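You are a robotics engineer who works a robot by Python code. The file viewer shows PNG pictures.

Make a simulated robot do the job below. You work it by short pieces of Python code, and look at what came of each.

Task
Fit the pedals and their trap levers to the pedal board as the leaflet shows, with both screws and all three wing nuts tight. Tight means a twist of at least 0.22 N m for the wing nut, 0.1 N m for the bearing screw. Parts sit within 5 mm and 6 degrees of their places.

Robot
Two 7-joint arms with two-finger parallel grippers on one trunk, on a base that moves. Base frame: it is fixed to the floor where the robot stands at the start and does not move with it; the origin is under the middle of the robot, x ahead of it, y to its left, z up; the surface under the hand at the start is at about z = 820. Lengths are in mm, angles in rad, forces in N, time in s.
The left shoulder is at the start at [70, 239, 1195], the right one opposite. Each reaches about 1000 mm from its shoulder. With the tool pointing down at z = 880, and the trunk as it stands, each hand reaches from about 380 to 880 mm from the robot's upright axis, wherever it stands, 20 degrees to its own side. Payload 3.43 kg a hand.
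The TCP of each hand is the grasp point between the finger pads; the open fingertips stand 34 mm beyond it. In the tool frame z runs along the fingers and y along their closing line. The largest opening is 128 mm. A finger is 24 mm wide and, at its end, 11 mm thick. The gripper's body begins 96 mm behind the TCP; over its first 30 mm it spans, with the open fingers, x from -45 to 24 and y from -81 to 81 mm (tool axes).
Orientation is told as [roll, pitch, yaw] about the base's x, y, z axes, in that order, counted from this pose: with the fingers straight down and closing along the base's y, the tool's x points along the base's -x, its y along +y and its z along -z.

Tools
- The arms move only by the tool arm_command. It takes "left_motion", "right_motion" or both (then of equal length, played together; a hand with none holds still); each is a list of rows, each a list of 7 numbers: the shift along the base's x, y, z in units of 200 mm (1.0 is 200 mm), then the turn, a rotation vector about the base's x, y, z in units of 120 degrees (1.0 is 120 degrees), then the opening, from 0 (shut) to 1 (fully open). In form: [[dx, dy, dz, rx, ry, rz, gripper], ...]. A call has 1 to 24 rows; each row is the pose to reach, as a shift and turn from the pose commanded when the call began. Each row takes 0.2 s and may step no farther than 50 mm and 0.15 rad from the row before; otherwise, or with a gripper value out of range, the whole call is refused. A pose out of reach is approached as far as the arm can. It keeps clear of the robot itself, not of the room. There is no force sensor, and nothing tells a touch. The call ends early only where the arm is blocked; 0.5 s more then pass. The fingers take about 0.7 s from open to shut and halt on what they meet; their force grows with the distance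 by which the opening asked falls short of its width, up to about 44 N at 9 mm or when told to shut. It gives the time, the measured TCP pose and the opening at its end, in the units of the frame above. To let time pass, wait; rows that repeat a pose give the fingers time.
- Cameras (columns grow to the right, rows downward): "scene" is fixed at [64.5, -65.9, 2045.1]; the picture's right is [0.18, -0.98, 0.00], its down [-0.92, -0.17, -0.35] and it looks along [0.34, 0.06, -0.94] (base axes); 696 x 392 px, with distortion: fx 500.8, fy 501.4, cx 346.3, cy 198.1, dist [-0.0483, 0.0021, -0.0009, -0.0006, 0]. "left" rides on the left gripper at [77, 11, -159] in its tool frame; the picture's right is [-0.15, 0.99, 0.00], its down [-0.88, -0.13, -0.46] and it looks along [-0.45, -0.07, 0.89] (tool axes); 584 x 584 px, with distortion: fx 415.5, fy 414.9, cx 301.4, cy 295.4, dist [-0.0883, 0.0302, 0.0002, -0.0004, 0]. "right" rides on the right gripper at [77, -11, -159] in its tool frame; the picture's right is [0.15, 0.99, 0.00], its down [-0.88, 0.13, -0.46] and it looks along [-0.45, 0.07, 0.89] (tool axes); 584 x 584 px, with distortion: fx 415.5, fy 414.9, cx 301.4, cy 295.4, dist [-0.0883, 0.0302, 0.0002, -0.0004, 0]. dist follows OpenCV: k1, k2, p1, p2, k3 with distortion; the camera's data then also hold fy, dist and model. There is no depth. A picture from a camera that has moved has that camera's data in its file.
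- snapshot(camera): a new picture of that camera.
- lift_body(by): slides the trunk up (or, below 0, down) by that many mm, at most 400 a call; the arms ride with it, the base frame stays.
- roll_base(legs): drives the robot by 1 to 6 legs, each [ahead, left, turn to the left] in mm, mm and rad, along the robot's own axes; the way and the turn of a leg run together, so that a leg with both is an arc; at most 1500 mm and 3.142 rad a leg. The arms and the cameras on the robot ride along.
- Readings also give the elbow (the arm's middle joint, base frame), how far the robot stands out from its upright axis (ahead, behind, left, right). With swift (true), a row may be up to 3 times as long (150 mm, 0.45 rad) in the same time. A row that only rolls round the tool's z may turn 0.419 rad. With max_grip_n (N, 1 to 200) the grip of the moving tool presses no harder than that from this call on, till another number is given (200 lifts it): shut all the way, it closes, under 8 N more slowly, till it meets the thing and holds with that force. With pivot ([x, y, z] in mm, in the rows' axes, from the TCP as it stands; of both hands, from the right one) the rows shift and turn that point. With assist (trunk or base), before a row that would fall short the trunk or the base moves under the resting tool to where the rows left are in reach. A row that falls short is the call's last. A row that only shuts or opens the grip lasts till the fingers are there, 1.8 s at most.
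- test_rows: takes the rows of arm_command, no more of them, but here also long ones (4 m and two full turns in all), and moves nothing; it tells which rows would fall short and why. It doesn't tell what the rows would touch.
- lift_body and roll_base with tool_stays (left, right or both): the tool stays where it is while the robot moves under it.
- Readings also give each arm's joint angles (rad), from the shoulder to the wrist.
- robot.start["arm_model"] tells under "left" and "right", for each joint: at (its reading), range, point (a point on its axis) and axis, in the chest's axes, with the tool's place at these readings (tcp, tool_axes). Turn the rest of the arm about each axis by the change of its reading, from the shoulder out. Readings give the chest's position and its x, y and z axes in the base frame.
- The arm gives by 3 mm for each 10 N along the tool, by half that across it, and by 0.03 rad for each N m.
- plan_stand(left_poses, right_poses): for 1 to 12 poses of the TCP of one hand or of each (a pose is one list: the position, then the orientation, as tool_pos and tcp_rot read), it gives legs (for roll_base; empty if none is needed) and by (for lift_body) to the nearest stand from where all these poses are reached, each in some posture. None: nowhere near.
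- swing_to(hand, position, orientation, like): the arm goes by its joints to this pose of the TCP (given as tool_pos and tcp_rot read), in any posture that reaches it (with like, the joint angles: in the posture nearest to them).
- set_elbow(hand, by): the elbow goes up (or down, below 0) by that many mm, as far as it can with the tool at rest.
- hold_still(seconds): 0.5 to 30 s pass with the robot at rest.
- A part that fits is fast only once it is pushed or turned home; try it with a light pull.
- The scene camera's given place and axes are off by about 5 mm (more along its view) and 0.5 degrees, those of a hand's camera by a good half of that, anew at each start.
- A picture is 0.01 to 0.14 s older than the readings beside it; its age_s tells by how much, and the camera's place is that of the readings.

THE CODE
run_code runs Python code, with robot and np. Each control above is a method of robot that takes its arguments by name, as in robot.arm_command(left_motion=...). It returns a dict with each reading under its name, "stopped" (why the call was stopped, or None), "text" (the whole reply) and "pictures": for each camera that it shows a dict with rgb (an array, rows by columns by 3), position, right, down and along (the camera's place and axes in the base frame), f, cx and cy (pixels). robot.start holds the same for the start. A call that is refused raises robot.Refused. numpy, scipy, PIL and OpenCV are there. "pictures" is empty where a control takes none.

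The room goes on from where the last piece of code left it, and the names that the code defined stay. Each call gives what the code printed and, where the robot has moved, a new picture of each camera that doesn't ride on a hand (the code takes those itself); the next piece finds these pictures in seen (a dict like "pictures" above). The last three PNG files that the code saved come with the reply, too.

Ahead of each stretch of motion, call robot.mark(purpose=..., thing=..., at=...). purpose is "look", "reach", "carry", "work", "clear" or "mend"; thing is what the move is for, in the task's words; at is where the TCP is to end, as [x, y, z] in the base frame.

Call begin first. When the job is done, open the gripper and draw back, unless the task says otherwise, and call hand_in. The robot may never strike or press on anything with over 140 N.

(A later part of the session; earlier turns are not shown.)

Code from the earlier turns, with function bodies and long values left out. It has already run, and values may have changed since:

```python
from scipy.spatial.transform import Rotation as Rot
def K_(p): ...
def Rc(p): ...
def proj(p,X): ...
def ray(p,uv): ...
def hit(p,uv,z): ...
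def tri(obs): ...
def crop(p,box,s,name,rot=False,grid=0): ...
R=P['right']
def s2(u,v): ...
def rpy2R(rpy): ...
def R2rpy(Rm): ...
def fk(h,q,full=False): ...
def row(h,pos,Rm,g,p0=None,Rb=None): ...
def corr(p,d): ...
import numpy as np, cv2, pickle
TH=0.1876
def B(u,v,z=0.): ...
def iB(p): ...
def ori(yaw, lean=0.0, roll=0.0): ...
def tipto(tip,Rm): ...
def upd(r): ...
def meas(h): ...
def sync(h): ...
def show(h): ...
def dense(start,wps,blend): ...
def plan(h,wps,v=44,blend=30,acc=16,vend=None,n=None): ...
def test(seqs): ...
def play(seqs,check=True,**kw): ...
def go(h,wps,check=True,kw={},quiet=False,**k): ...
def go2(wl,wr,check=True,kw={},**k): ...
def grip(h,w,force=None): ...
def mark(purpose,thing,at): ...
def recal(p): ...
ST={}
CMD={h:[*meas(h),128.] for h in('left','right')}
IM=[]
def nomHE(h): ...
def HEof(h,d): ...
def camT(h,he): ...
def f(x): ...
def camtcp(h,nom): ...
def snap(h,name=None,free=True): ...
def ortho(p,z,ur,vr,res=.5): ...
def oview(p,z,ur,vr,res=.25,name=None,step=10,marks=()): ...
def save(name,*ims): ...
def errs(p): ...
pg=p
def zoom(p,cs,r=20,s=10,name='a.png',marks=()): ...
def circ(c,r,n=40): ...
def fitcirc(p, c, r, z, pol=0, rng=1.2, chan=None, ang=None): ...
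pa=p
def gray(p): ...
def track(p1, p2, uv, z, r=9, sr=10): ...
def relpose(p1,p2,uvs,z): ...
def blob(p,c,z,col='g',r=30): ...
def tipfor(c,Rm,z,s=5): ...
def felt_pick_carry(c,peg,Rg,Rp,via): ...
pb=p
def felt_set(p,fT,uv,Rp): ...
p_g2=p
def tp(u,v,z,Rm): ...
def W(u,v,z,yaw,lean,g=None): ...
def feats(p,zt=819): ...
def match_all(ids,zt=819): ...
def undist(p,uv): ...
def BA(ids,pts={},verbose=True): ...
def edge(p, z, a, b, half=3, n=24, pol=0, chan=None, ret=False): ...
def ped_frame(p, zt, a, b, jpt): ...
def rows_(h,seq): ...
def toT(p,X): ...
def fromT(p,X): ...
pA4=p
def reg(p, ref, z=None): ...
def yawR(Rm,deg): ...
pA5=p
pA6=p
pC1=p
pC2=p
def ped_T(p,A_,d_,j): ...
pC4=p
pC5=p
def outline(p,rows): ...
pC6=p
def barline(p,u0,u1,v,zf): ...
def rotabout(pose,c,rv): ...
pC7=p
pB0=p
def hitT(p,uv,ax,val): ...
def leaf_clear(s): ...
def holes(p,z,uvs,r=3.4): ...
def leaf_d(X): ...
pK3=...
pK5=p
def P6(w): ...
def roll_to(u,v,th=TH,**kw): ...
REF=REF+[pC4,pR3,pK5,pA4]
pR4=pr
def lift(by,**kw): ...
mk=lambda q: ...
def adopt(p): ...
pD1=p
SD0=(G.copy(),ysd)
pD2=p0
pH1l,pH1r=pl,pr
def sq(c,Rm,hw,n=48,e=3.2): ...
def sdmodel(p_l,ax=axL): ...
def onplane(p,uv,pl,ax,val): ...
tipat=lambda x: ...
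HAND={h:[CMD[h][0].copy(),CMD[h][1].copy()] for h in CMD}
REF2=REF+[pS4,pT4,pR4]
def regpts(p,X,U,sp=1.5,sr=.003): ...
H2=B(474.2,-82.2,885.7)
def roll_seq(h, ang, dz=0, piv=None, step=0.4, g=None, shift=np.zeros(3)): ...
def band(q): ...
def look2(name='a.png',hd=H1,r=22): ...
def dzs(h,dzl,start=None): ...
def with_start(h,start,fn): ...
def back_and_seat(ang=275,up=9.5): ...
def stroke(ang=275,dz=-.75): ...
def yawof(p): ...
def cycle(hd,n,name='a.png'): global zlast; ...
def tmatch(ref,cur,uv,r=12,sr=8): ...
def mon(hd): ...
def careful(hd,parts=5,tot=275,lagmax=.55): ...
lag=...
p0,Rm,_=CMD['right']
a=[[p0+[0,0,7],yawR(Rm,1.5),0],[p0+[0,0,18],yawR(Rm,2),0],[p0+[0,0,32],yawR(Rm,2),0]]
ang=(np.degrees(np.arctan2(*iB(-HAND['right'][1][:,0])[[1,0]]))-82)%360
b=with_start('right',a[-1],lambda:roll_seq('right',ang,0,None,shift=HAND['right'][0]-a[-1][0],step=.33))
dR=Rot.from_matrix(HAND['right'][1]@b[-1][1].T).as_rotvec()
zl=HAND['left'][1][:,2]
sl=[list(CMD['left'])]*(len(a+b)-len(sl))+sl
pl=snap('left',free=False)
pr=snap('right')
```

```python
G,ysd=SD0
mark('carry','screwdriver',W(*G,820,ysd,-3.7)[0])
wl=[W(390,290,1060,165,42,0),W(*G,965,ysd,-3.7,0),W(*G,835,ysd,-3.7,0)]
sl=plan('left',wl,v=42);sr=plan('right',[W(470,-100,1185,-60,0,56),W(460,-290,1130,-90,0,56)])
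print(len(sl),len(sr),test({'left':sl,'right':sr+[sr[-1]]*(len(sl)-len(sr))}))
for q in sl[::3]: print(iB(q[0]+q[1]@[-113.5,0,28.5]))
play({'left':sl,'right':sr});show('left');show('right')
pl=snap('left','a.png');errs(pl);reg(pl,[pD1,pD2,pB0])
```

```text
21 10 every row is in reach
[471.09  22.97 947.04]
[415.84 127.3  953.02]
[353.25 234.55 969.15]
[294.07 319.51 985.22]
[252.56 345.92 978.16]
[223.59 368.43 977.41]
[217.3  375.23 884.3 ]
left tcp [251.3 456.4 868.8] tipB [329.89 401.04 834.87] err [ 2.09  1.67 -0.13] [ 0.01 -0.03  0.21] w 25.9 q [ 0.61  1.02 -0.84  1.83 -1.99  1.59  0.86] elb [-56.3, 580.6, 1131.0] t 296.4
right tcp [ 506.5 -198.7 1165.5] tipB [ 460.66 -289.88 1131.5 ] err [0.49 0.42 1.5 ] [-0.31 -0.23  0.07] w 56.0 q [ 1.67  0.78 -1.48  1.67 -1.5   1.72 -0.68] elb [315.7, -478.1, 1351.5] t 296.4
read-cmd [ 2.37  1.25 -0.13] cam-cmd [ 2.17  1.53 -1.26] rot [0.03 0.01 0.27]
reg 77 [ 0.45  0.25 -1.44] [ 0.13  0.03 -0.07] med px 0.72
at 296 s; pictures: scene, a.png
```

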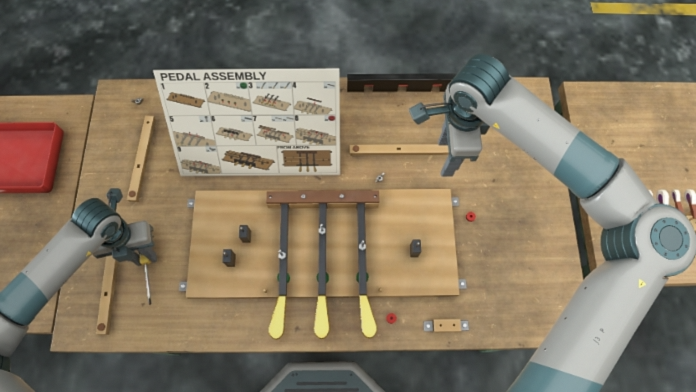

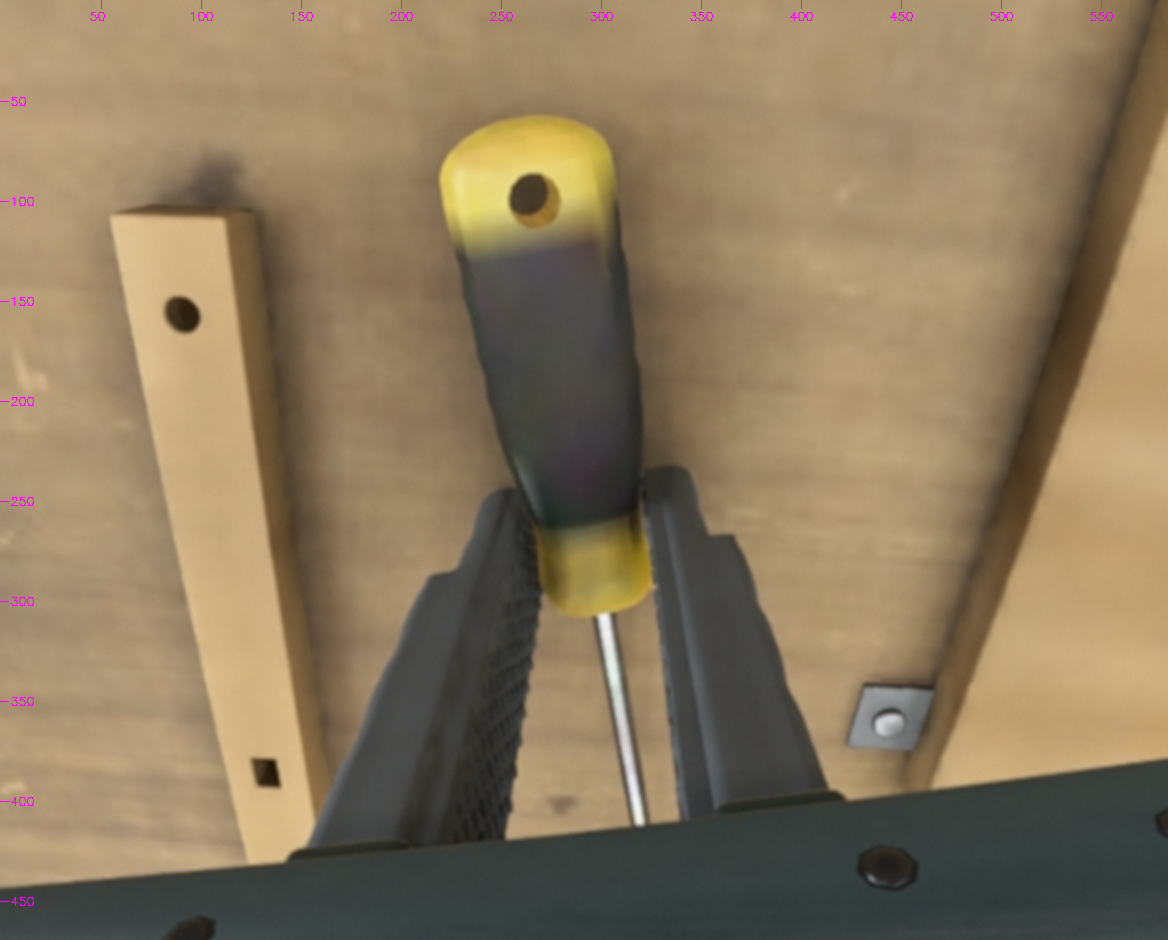

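```python
adopt(pl)
go('left',[W(G[0]-1,G[1],819,ysd,-3.7,0)],v=8)
mark('clear','screwdriver',W(310,430,1090,185,10)[0])
grip('left',50)
t0=CMD['left'][0].copy()
go('left',[[t0+[0,0,80],None,50],W(320,440,1090,180,15,50)])
pl=snap('left','a.png')
print(robot.plan_stand(right_poses=[P6(W(815,-245,850,-90,0)),P6(W(815,-245,900,-90,0))])['text'])
save('b.png',cv2.resize(pH1r['rgb'][130:200,460:565][::-1,::-1],None,fx=8,fy=8,interpolation=cv2.INTER_CUBIC),cv2.resize(pH1r['rgb'][100:190,395:510][::-1,::-1],None,fx=8,fy=8,interpolation=cv2.INTER_CUBIC))
for nm,o in {'railTL':[(IM[2],s2(919,391)),(IM[5],s2(1005,429))],'railTR':[(pC1,s2(913,673)),(pC2,s2(996,727))]}.items(): X,e=tri(o);print(nm,iB(X),e)
print(iB(hit(IM[2],s2(838,427),816)),iB(hit(pC1,s2(842,607),816)))
for z in(870,876,880): print(z,iB(hit(IM[2],s2(919,391),z)),iB(hit(IM[2],s2(983,401),z)),iB(hit(pC1,s2(913,673),z)),iB(hit(pC1,s2(981,669),z)))
```

```text
left tcp [248.4 455.  856.3] tipB [326.96 400.32 822.36] err [0.18 0.45 3.37] [ 0.25 -0.3   0.2 ] w 25.9 q [ 0.59  1.01 -0.85  1.82 -2.01  1.56  0.86] elb [-54.0, 580.6, 1123.0] t 297.1
left tcp [247.9 454.9 853.8] tipB [326.25 400.3  819.87] err [-0.32  0.35  0.87] [0.17 0.04 0.31] w 50.0 q [ 0.59  1.01 -0.85  1.82 -2.01  1.57  0.86] elb [-58.2, 582.2, 1126.1] t 297.6
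left tcp [ 223.2  490.3 1126.2] tipB [ 319.56  439.98 1093.37] err [-0.48 -0.02  3.36] [-0.1  -0.09 -0.2 ] w 50.1 q [ 0.81  1.36 -0.58  2.21 -1.73  1.66  0.75] elb [-126.8, 629.5, 1263.1] t 299.9
legs: [[300.0, 0.0, 0.0]]
by: -100.0
railTL [811.03 -99.96 872.16] [0.04, 0.04]
railTR [ 806.33 -407.86  882.9 ] [0.17, 0.17]
[ 808.26 -101.67  816.  ] [ 808.75 -409.96  816.  ]
870 [811.97 -99.35 870.  ] [830.8  -99.14 870.  ] [ 812.01 -412.88  870.  ] [ 831.38 -412.42  870.  ]
876 [ 809.41 -100.93  876.  ] [ 827.73 -100.72  876.  ] [ 809.42 -410.48  876.  ] [ 828.22 -410.03  876.  ]
880 [ 807.71 -101.99  880.  ] [ 825.69 -101.78  880.  ] [ 807.69 -408.88  880.  ] [ 826.12 -408.44  880.  ]
at 300 s; pictures: scene, a.png, b.png
```

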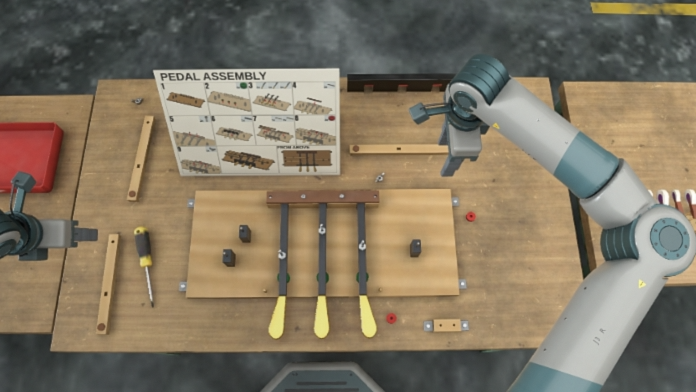

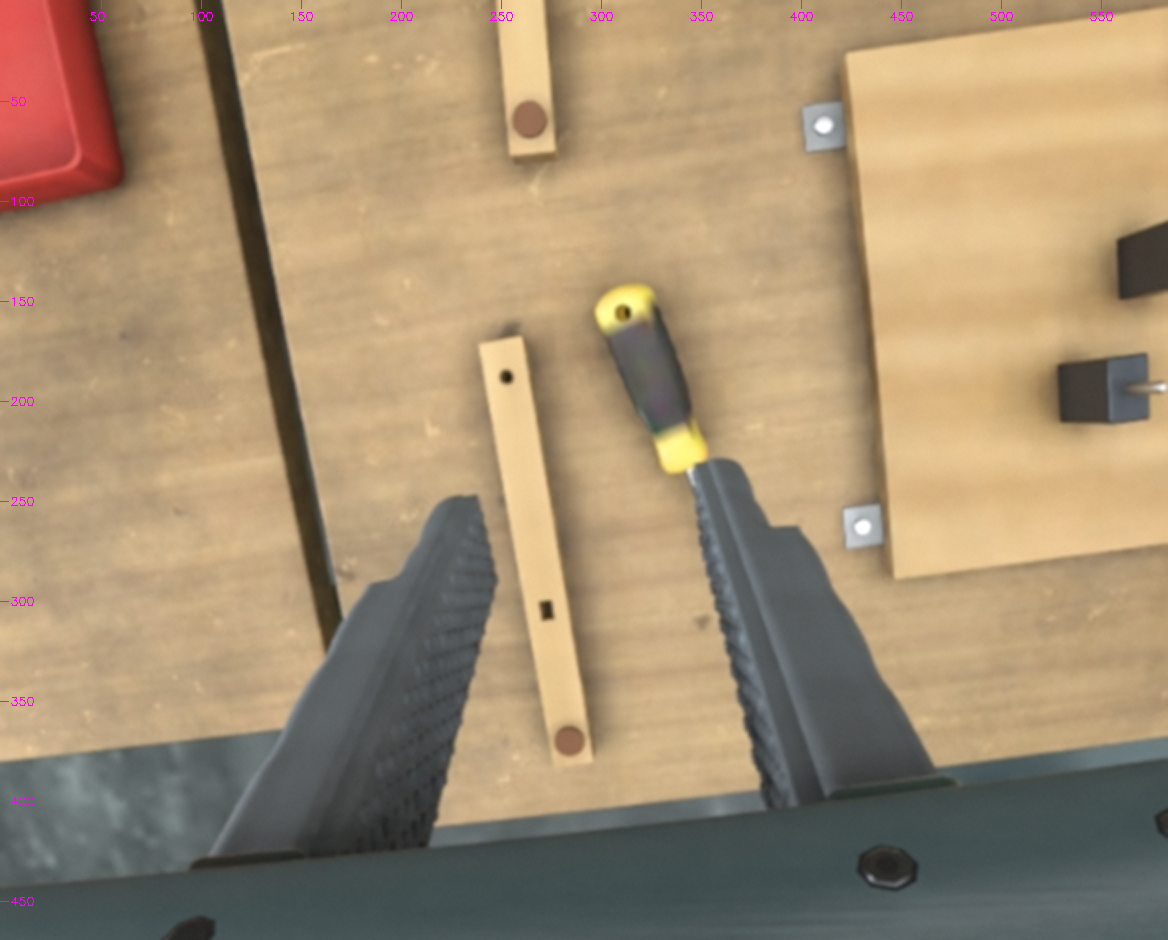

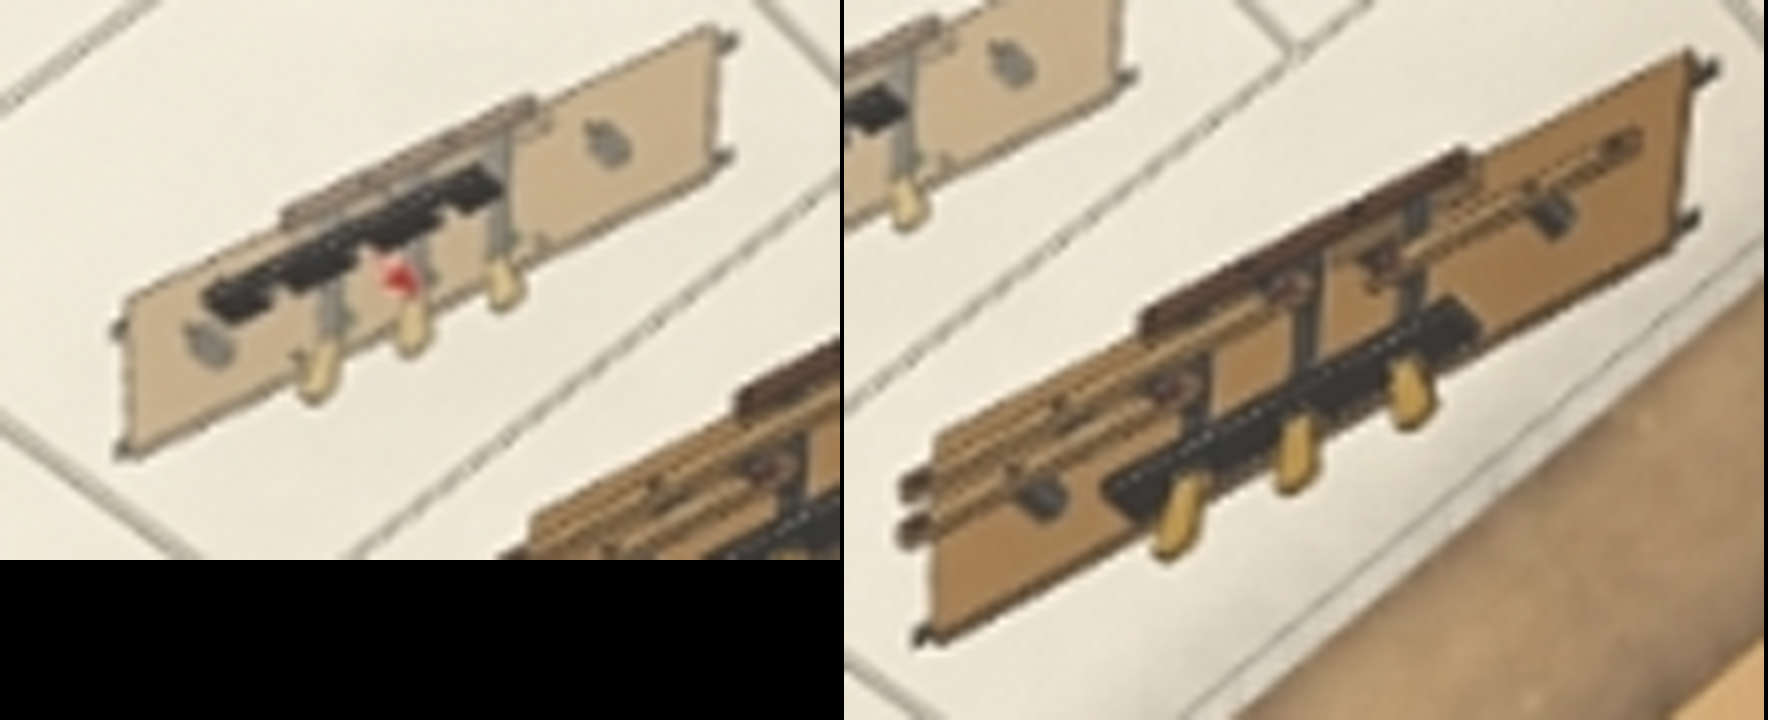

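```python
mark('reach','front rail',W(817.5,-255.6,850,-90,0)[0])
roll_to(8,-13)
lift(-125);show('left');show('right')
for z in(905,848): print(test({'right':plan('right',[W(760,-256,940,-90,0,44),W(817.5,-255.6,z,-90,0,44)])}))
```

```text
time: 302.4
left_tool_pos: [402.9, 523.3, 1125.8]
left_tcp_rot: [0.002, 0.263, -2.957]
left_grip_width: 50.1
left_joint angles: [0.812, 1.358, -0.585, 2.213, -1.733, 1.656, 0.749]
left_elbow: [51.5, 664.5, 1261.8]
right_tool_pos: [684.7, -164.0, 1165.1]
right_tcp_rot: [0.003, -0.006, -1.384]
right_grip_width: 56.0
right_joint angles: [1.665, 0.78, -1.48, 1.665, -1.497, 1.721, -0.679]
right_elbow: [494.6, -444.5, 1350.1]
trunk travel left (down, up): [-797.0, 143.0]
robot x, y, heading: [6.1, -8.5, 0.188]
stands out: [699.0, 299.0, 736.0, 593.0]
chest position: [13.6, -6.2, 1316.6]
chest axes: [[0.9826, 0.1857, -0.0028], [-0.1857, 0.9826, -0.0006], [0.0026, 0.0011, 1.0]]
[14.2, -7.4, 1191.4] None
left tcp [ 403.4  524.4 1001.3] tipB [502.96 439.87 968.47] err [0. 0. 0.] [0. 0. 0.] w 50.1 q [ 0.83  1.36 -0.6   2.21 -1.73  1.66  0.75] elb [52.0, 662.8, 1138.3] t 304.6
right tcp [ 685.4 -164.7 1042. ] tipB [ 642.76 -289.84 1008.  ] err [0. 0. 0.] [0. 0. 0.] w 56.0 q [ 1.67  0.78 -1.48  1.66 -1.49  1.72 -0.68] elb [494.6, -443.9, 1229.0] t 304.6
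every row is in reach
every row is in reach
at 305 s; pictures: scene
```

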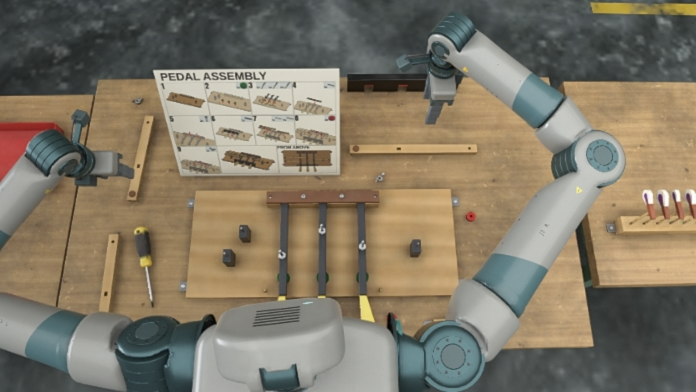

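```python
go('right',[W(770,-258,955,-90,0,46),W(817.5,-255.6,925,-90,0,44),W(817.5,-255.6,895,-90,0,44)],blend=15)
p=snap('right','a.png');errs(p);reg(p,[IM[2],IM[5],pC1,pC2,R]);pF1=p
oview(p,878,(795,840),(-330,-140),.12,step=10,name='b.png');
```

```text
right tcp [851.9 -98.8 926.5] tipB [ 818.53 -255.85  892.5 ] err [ 1.07 -0.15 -2.5 ] [0.17 0.03 0.07] w 44.1 q [ 1.52  0.34 -1.53  0.76 -1.62  1.55 -1.16] elb [552.8, -265.8, 1173.8] t 306.8
read-cmd [ 1.03 -0.35 -2.5 ] cam-cmd [-1.18  0.37 -3.11] rot [0.2  0.02 0.03]
reg 73 [ 0.29  0.69 -0.46] [ 0.02 -0.02 -0.09] med px 0.33
at 307 s; pictures: scene, a.png, b.png
```

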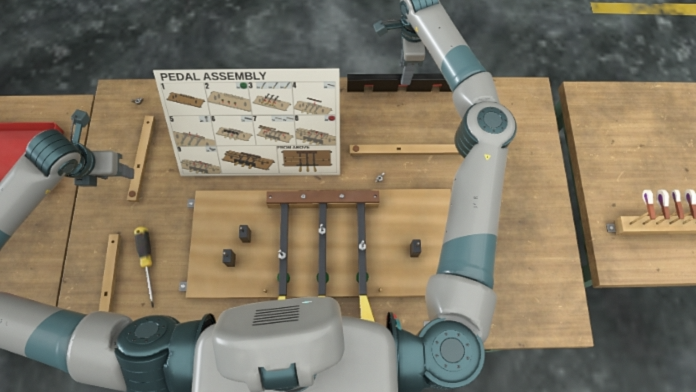

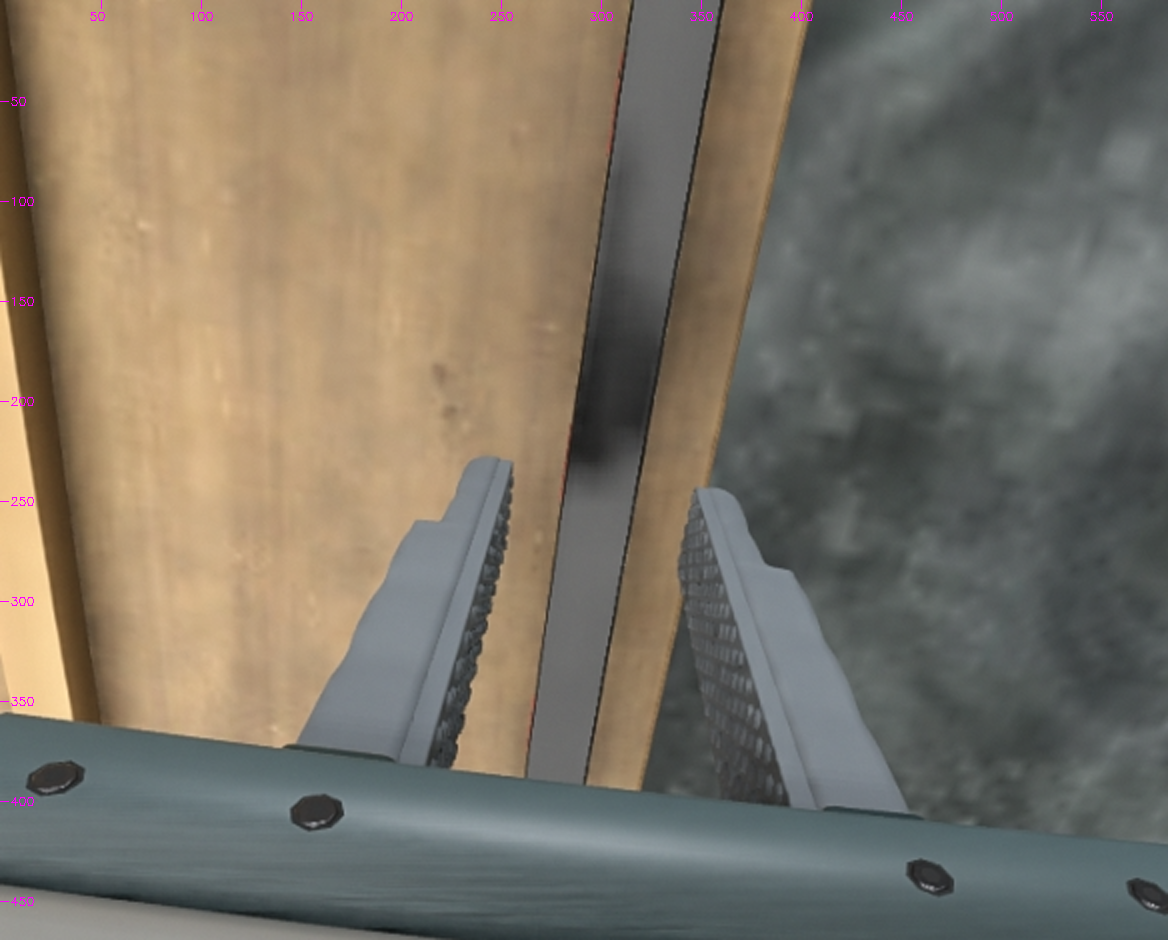

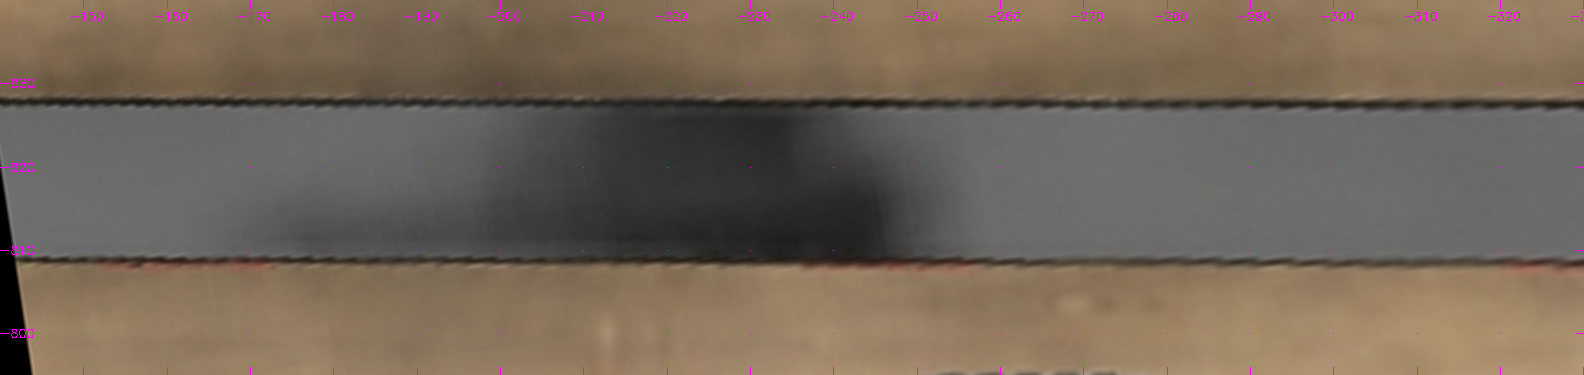

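```python
import inspect
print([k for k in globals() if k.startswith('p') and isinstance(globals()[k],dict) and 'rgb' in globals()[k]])
show('right');show('left');errs(pF1)
save('a.png',cv2.resize(pF1['rgb'],None,fx=2,fy=2,interpolation=cv2.INTER_CUBIC))
r=robot.snapshot(camera='scene');sc=r['pictures']['scene']
save('b.png',cv2.resize(sc['rgb'],None,fx=2.5,fy=2.5,interpolation=cv2.INTER_CUBIC))
print(len(REF),len(REF2))
print(ST.keys())
```

```text
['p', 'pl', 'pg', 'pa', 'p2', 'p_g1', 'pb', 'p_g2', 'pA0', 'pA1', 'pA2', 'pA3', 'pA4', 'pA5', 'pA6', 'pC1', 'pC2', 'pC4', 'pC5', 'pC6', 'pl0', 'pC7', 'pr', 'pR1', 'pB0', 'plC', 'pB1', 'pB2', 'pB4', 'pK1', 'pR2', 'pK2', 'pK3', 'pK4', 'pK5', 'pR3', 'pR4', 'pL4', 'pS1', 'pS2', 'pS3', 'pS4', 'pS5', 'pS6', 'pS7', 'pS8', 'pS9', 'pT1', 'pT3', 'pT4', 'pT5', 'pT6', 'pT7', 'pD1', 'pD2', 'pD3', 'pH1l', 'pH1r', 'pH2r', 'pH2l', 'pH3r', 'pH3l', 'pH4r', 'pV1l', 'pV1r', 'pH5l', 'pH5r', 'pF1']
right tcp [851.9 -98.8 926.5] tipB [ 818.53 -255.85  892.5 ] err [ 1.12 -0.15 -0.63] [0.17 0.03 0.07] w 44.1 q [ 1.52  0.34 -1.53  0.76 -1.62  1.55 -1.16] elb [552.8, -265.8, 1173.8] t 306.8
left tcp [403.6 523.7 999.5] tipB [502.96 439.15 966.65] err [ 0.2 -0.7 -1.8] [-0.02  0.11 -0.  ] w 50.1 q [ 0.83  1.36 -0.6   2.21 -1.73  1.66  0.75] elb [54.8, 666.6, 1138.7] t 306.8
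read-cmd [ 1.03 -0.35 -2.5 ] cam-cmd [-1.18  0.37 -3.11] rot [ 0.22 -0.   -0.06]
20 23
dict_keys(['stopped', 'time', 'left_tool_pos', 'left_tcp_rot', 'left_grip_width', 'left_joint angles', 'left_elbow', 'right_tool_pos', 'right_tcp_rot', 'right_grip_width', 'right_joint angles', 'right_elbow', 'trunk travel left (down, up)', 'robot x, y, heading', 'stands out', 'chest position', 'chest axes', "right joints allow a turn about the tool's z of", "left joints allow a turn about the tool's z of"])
at 307 s; pictures: a.png, b.png
```

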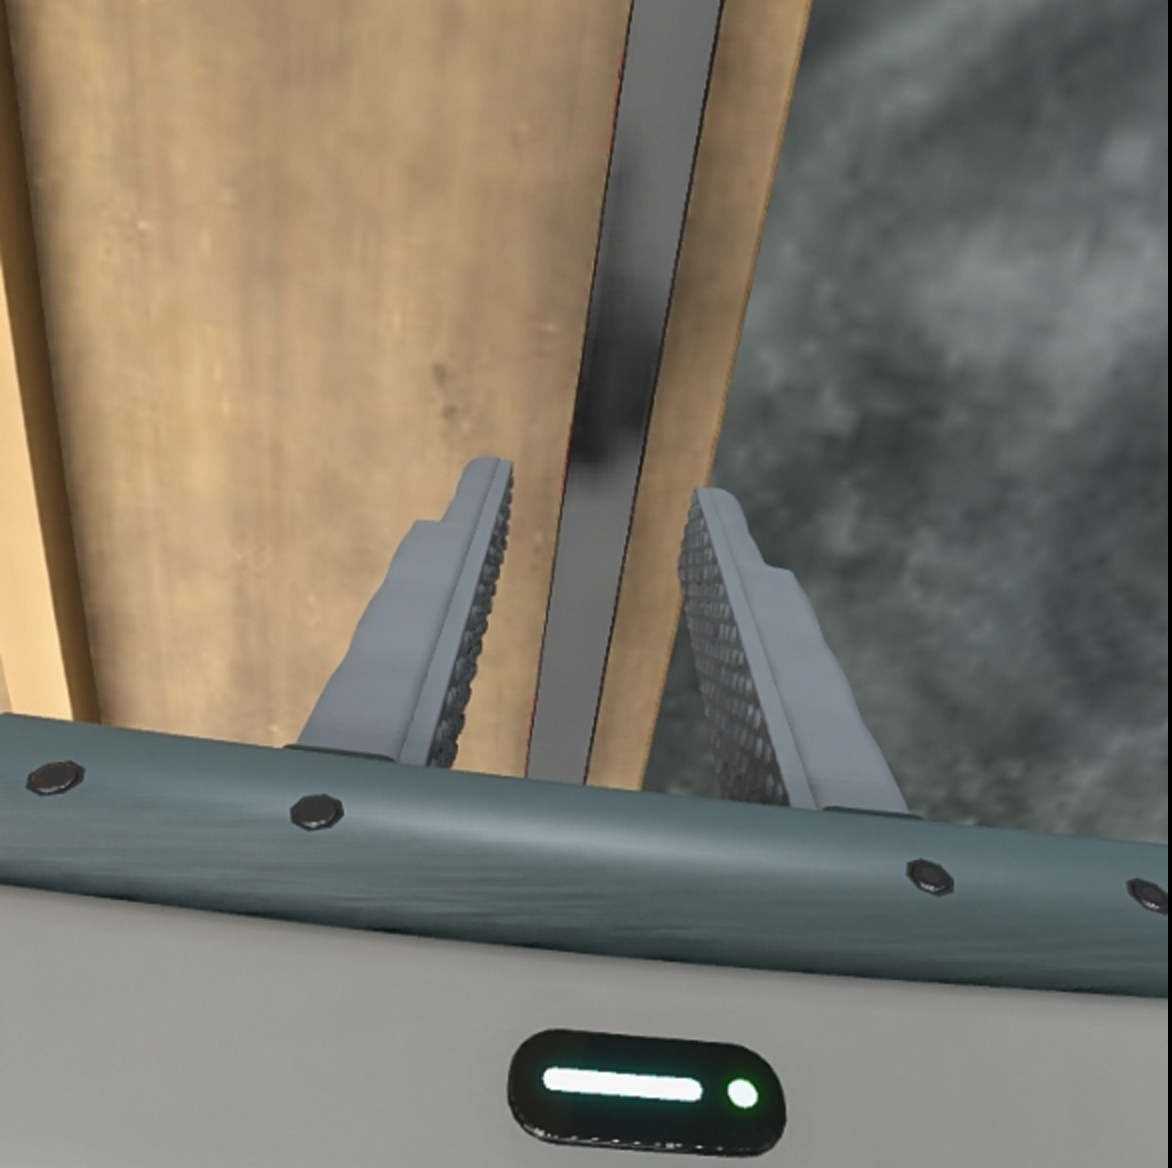

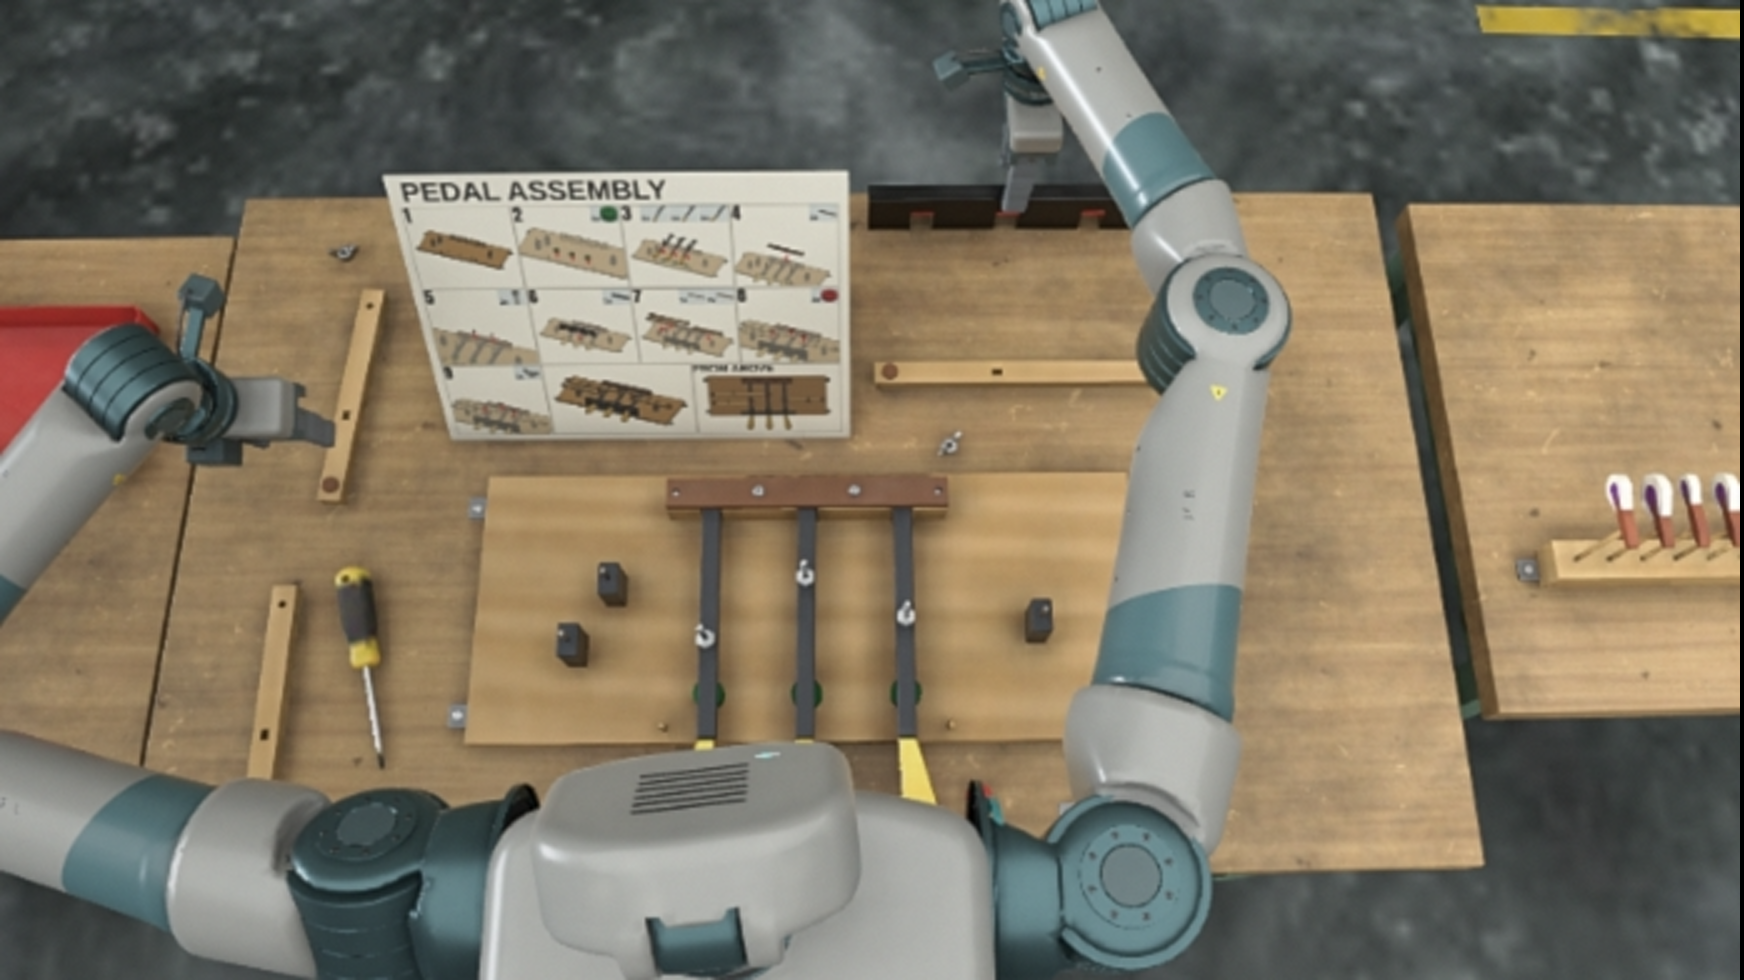

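```python
names=[k for k in globals() if k.startswith('p') and isinstance(globals()[k],dict) and 'rgb' in globals()[k]]
ims=[]
for k in names:
    im=cv2.resize(globals()[k]['rgb'],(195,195),interpolation=cv2.INTER_AREA).copy();cv2.putText(im,k,(3,16),0,.6,(255,0,255),2);ims.append(im)
while len(ims)%10: ims.append(np.zeros((195,195,3),'u1'))
sheet=np.vstack([np.hstack(ims[i:i+10]) for i in range(0,len(ims),10)])
save('a.png',sheet)
print([n for n in names if any(globals()[n] is q for q in REF2)])
```

```text
['pg', 'pa', 'p_g1', 'pb', 'p_g2', 'pA0', 'pA4', 'pC4', 'pK5', 'pR3', 'pR4', 'pS4', 'pT4']
at 307 s; pictures: a.png
```

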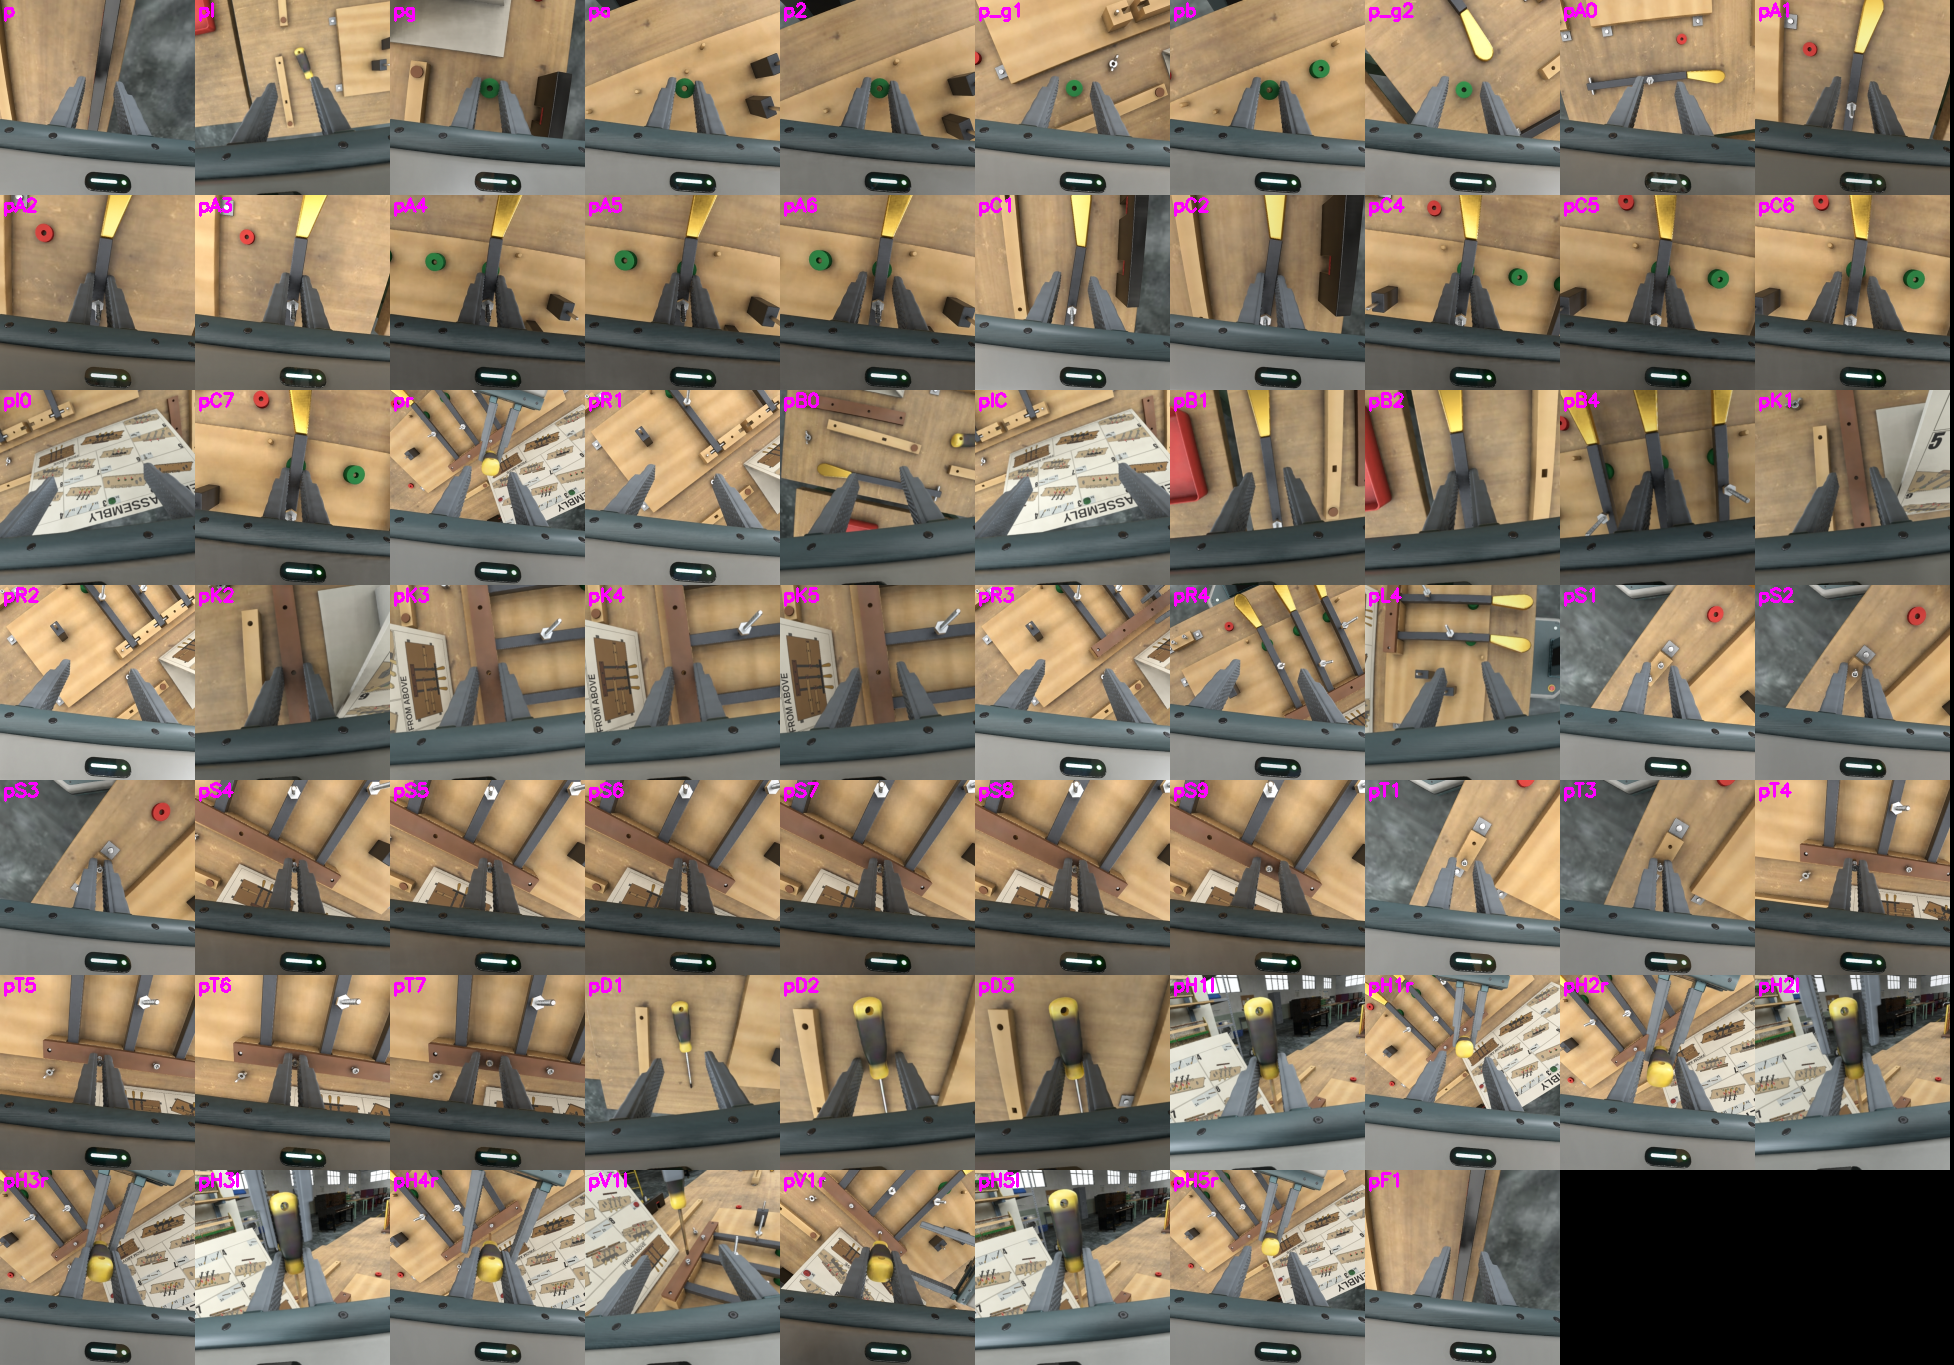

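```python
a=[oview(q,852,(230,270),(82,122),res=.12,step=5) for q in (pa,pb,pA4,pA5,pA6)]
print([type(x) for x in a])
save('a.png',*a)
b=[oview(q,852,(230,270),(-193,-153),res=.12,step=5) for q in (pC4,pC5,pC6,pC7,pR4)]
save('b.png',*b)
im=np.rot90(pK5['rgb'][150:420,0:170],-1);im2=np.rot90(pK3['rgb'][150:420,0:170],-1)
save('c.png',cv2.resize(np.ascontiguousarray(im),None,fx=3.5,fy=3.5,interpolation=cv2.INTER_CUBIC),cv2.resize(np.ascontiguousarray(im2),None,fx=3.5,fy=3.5,interpolation=cv2.INTER_CUBIC))
```

```text
[<class 'numpy.ndarray'>, <class 'numpy.ndarray'>, <class 'numpy.ndarray'>, <class 'numpy.ndarray'>, <class 'numpy.ndarray'>]
at 307 s; pictures: a.png, b.png, c.png
```

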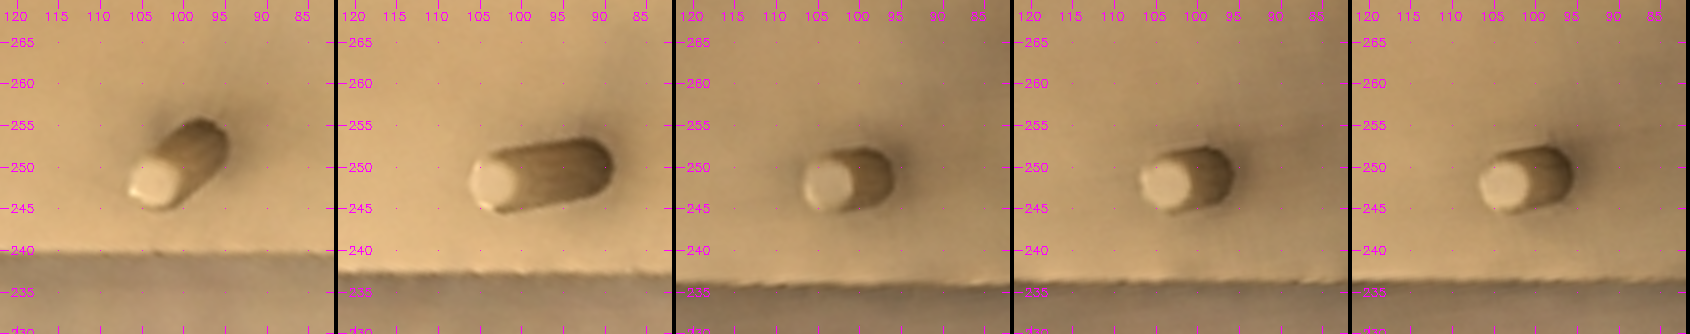

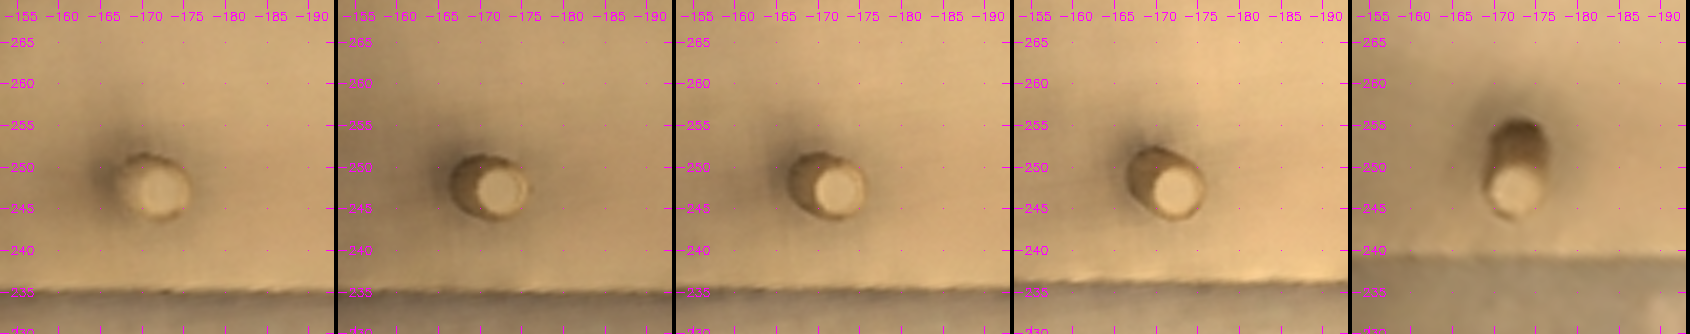

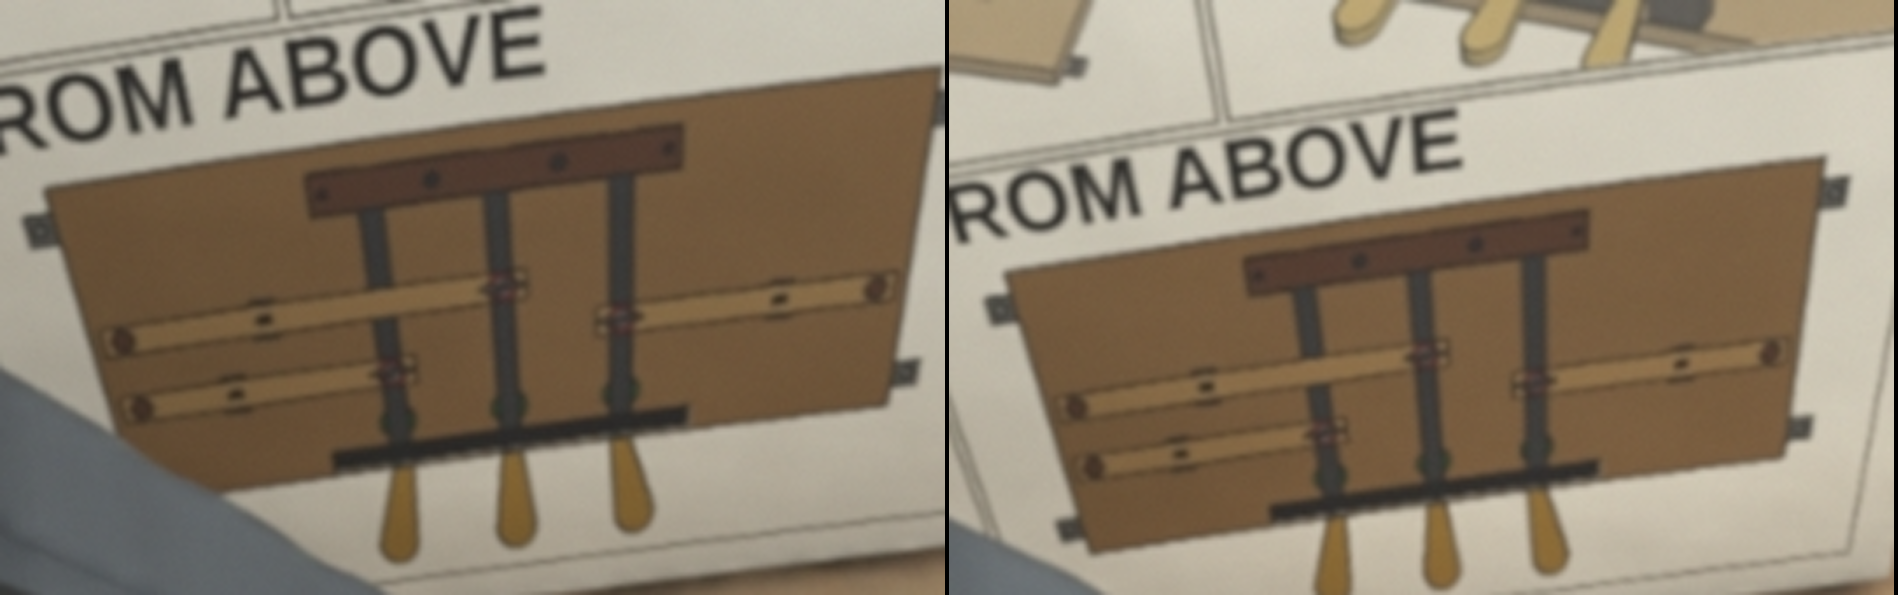

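```python
def vplane(p,u,vr,zr,res=.2,step=10,gain=1.):
    # view rectified on the upright plane u=const (v to the left, z up)
    vs=np.arange(vr[1],vr[0],-res);zs=np.arange(zr[1],zr[0],-res);V,Z=np.meshgrid(vs,zs)
    X=np.c_[np.full(V.size,u),V.ravel(),Z.ravel()]@Rot.from_euler('z',TH).as_matrix().T
    uv=proj(p,X).reshape(*V.shape,2).astype('f4');im=cv2.remap(p['rgb'],uv[...,0],uv[...,1],cv2.INTER_CUBIC)
    im=(255*(im/255.)**(1/gain)).astype('u1')
    for v in np.arange(np.ceil(vr[0]/step)*step,vr[1],step):
        x=int((vr[1]-v)/res);cv2.putText(im,str(int(v)),(x-14,12),0,.35,(255,0,255),1)
        for z in np.arange(np.ceil(zr[0]/step)*step,zr[1],step): cv2.circle(im,(x,int((zr[1]-z)/res)),1,(255,0,255),-1)
    for z in np.arange(np.ceil(zr[0]/step)*step,zr[1],step): cv2.putText(im,str(int(z)),(2,int((zr[1]-z)/res)+4),0,.35,(255,0,255),1)
    return im
print(B(1,2,3),np.array([1,2,3])@Rot.from_euler('z',TH).as_matrix().T)
ims=[vplane(q,808.5,(-420,-90),(808,888),res=.2,gain=1.8) for q in (pg,pC1,pC2,p_g2)]
save('a.png',np.vstack(ims))
for q in (pg,pC1,pC2,pF1): print(iB(q['position']))
save('b.png',cv2.resize((255*(pg['rgb']/255.)**.6).astype('u1'),None,fx=1.6,fy=1.6),cv2.resize((255*(pC1['rgb']/255.)**.6).astype('u1'),None,fx=1.6,fy=1.6))
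```

```text
[0.61 2.15 3.  ] [0.61 2.15 3.  ]
[ 721.32 -138.18 1037.71]
[ 722.35 -329.93 1077.47]
[ 725.65 -336.15 1028.04]
[ 806.95 -178.28 1086.78]
at 307 s; pictures: a.png, b.png
```

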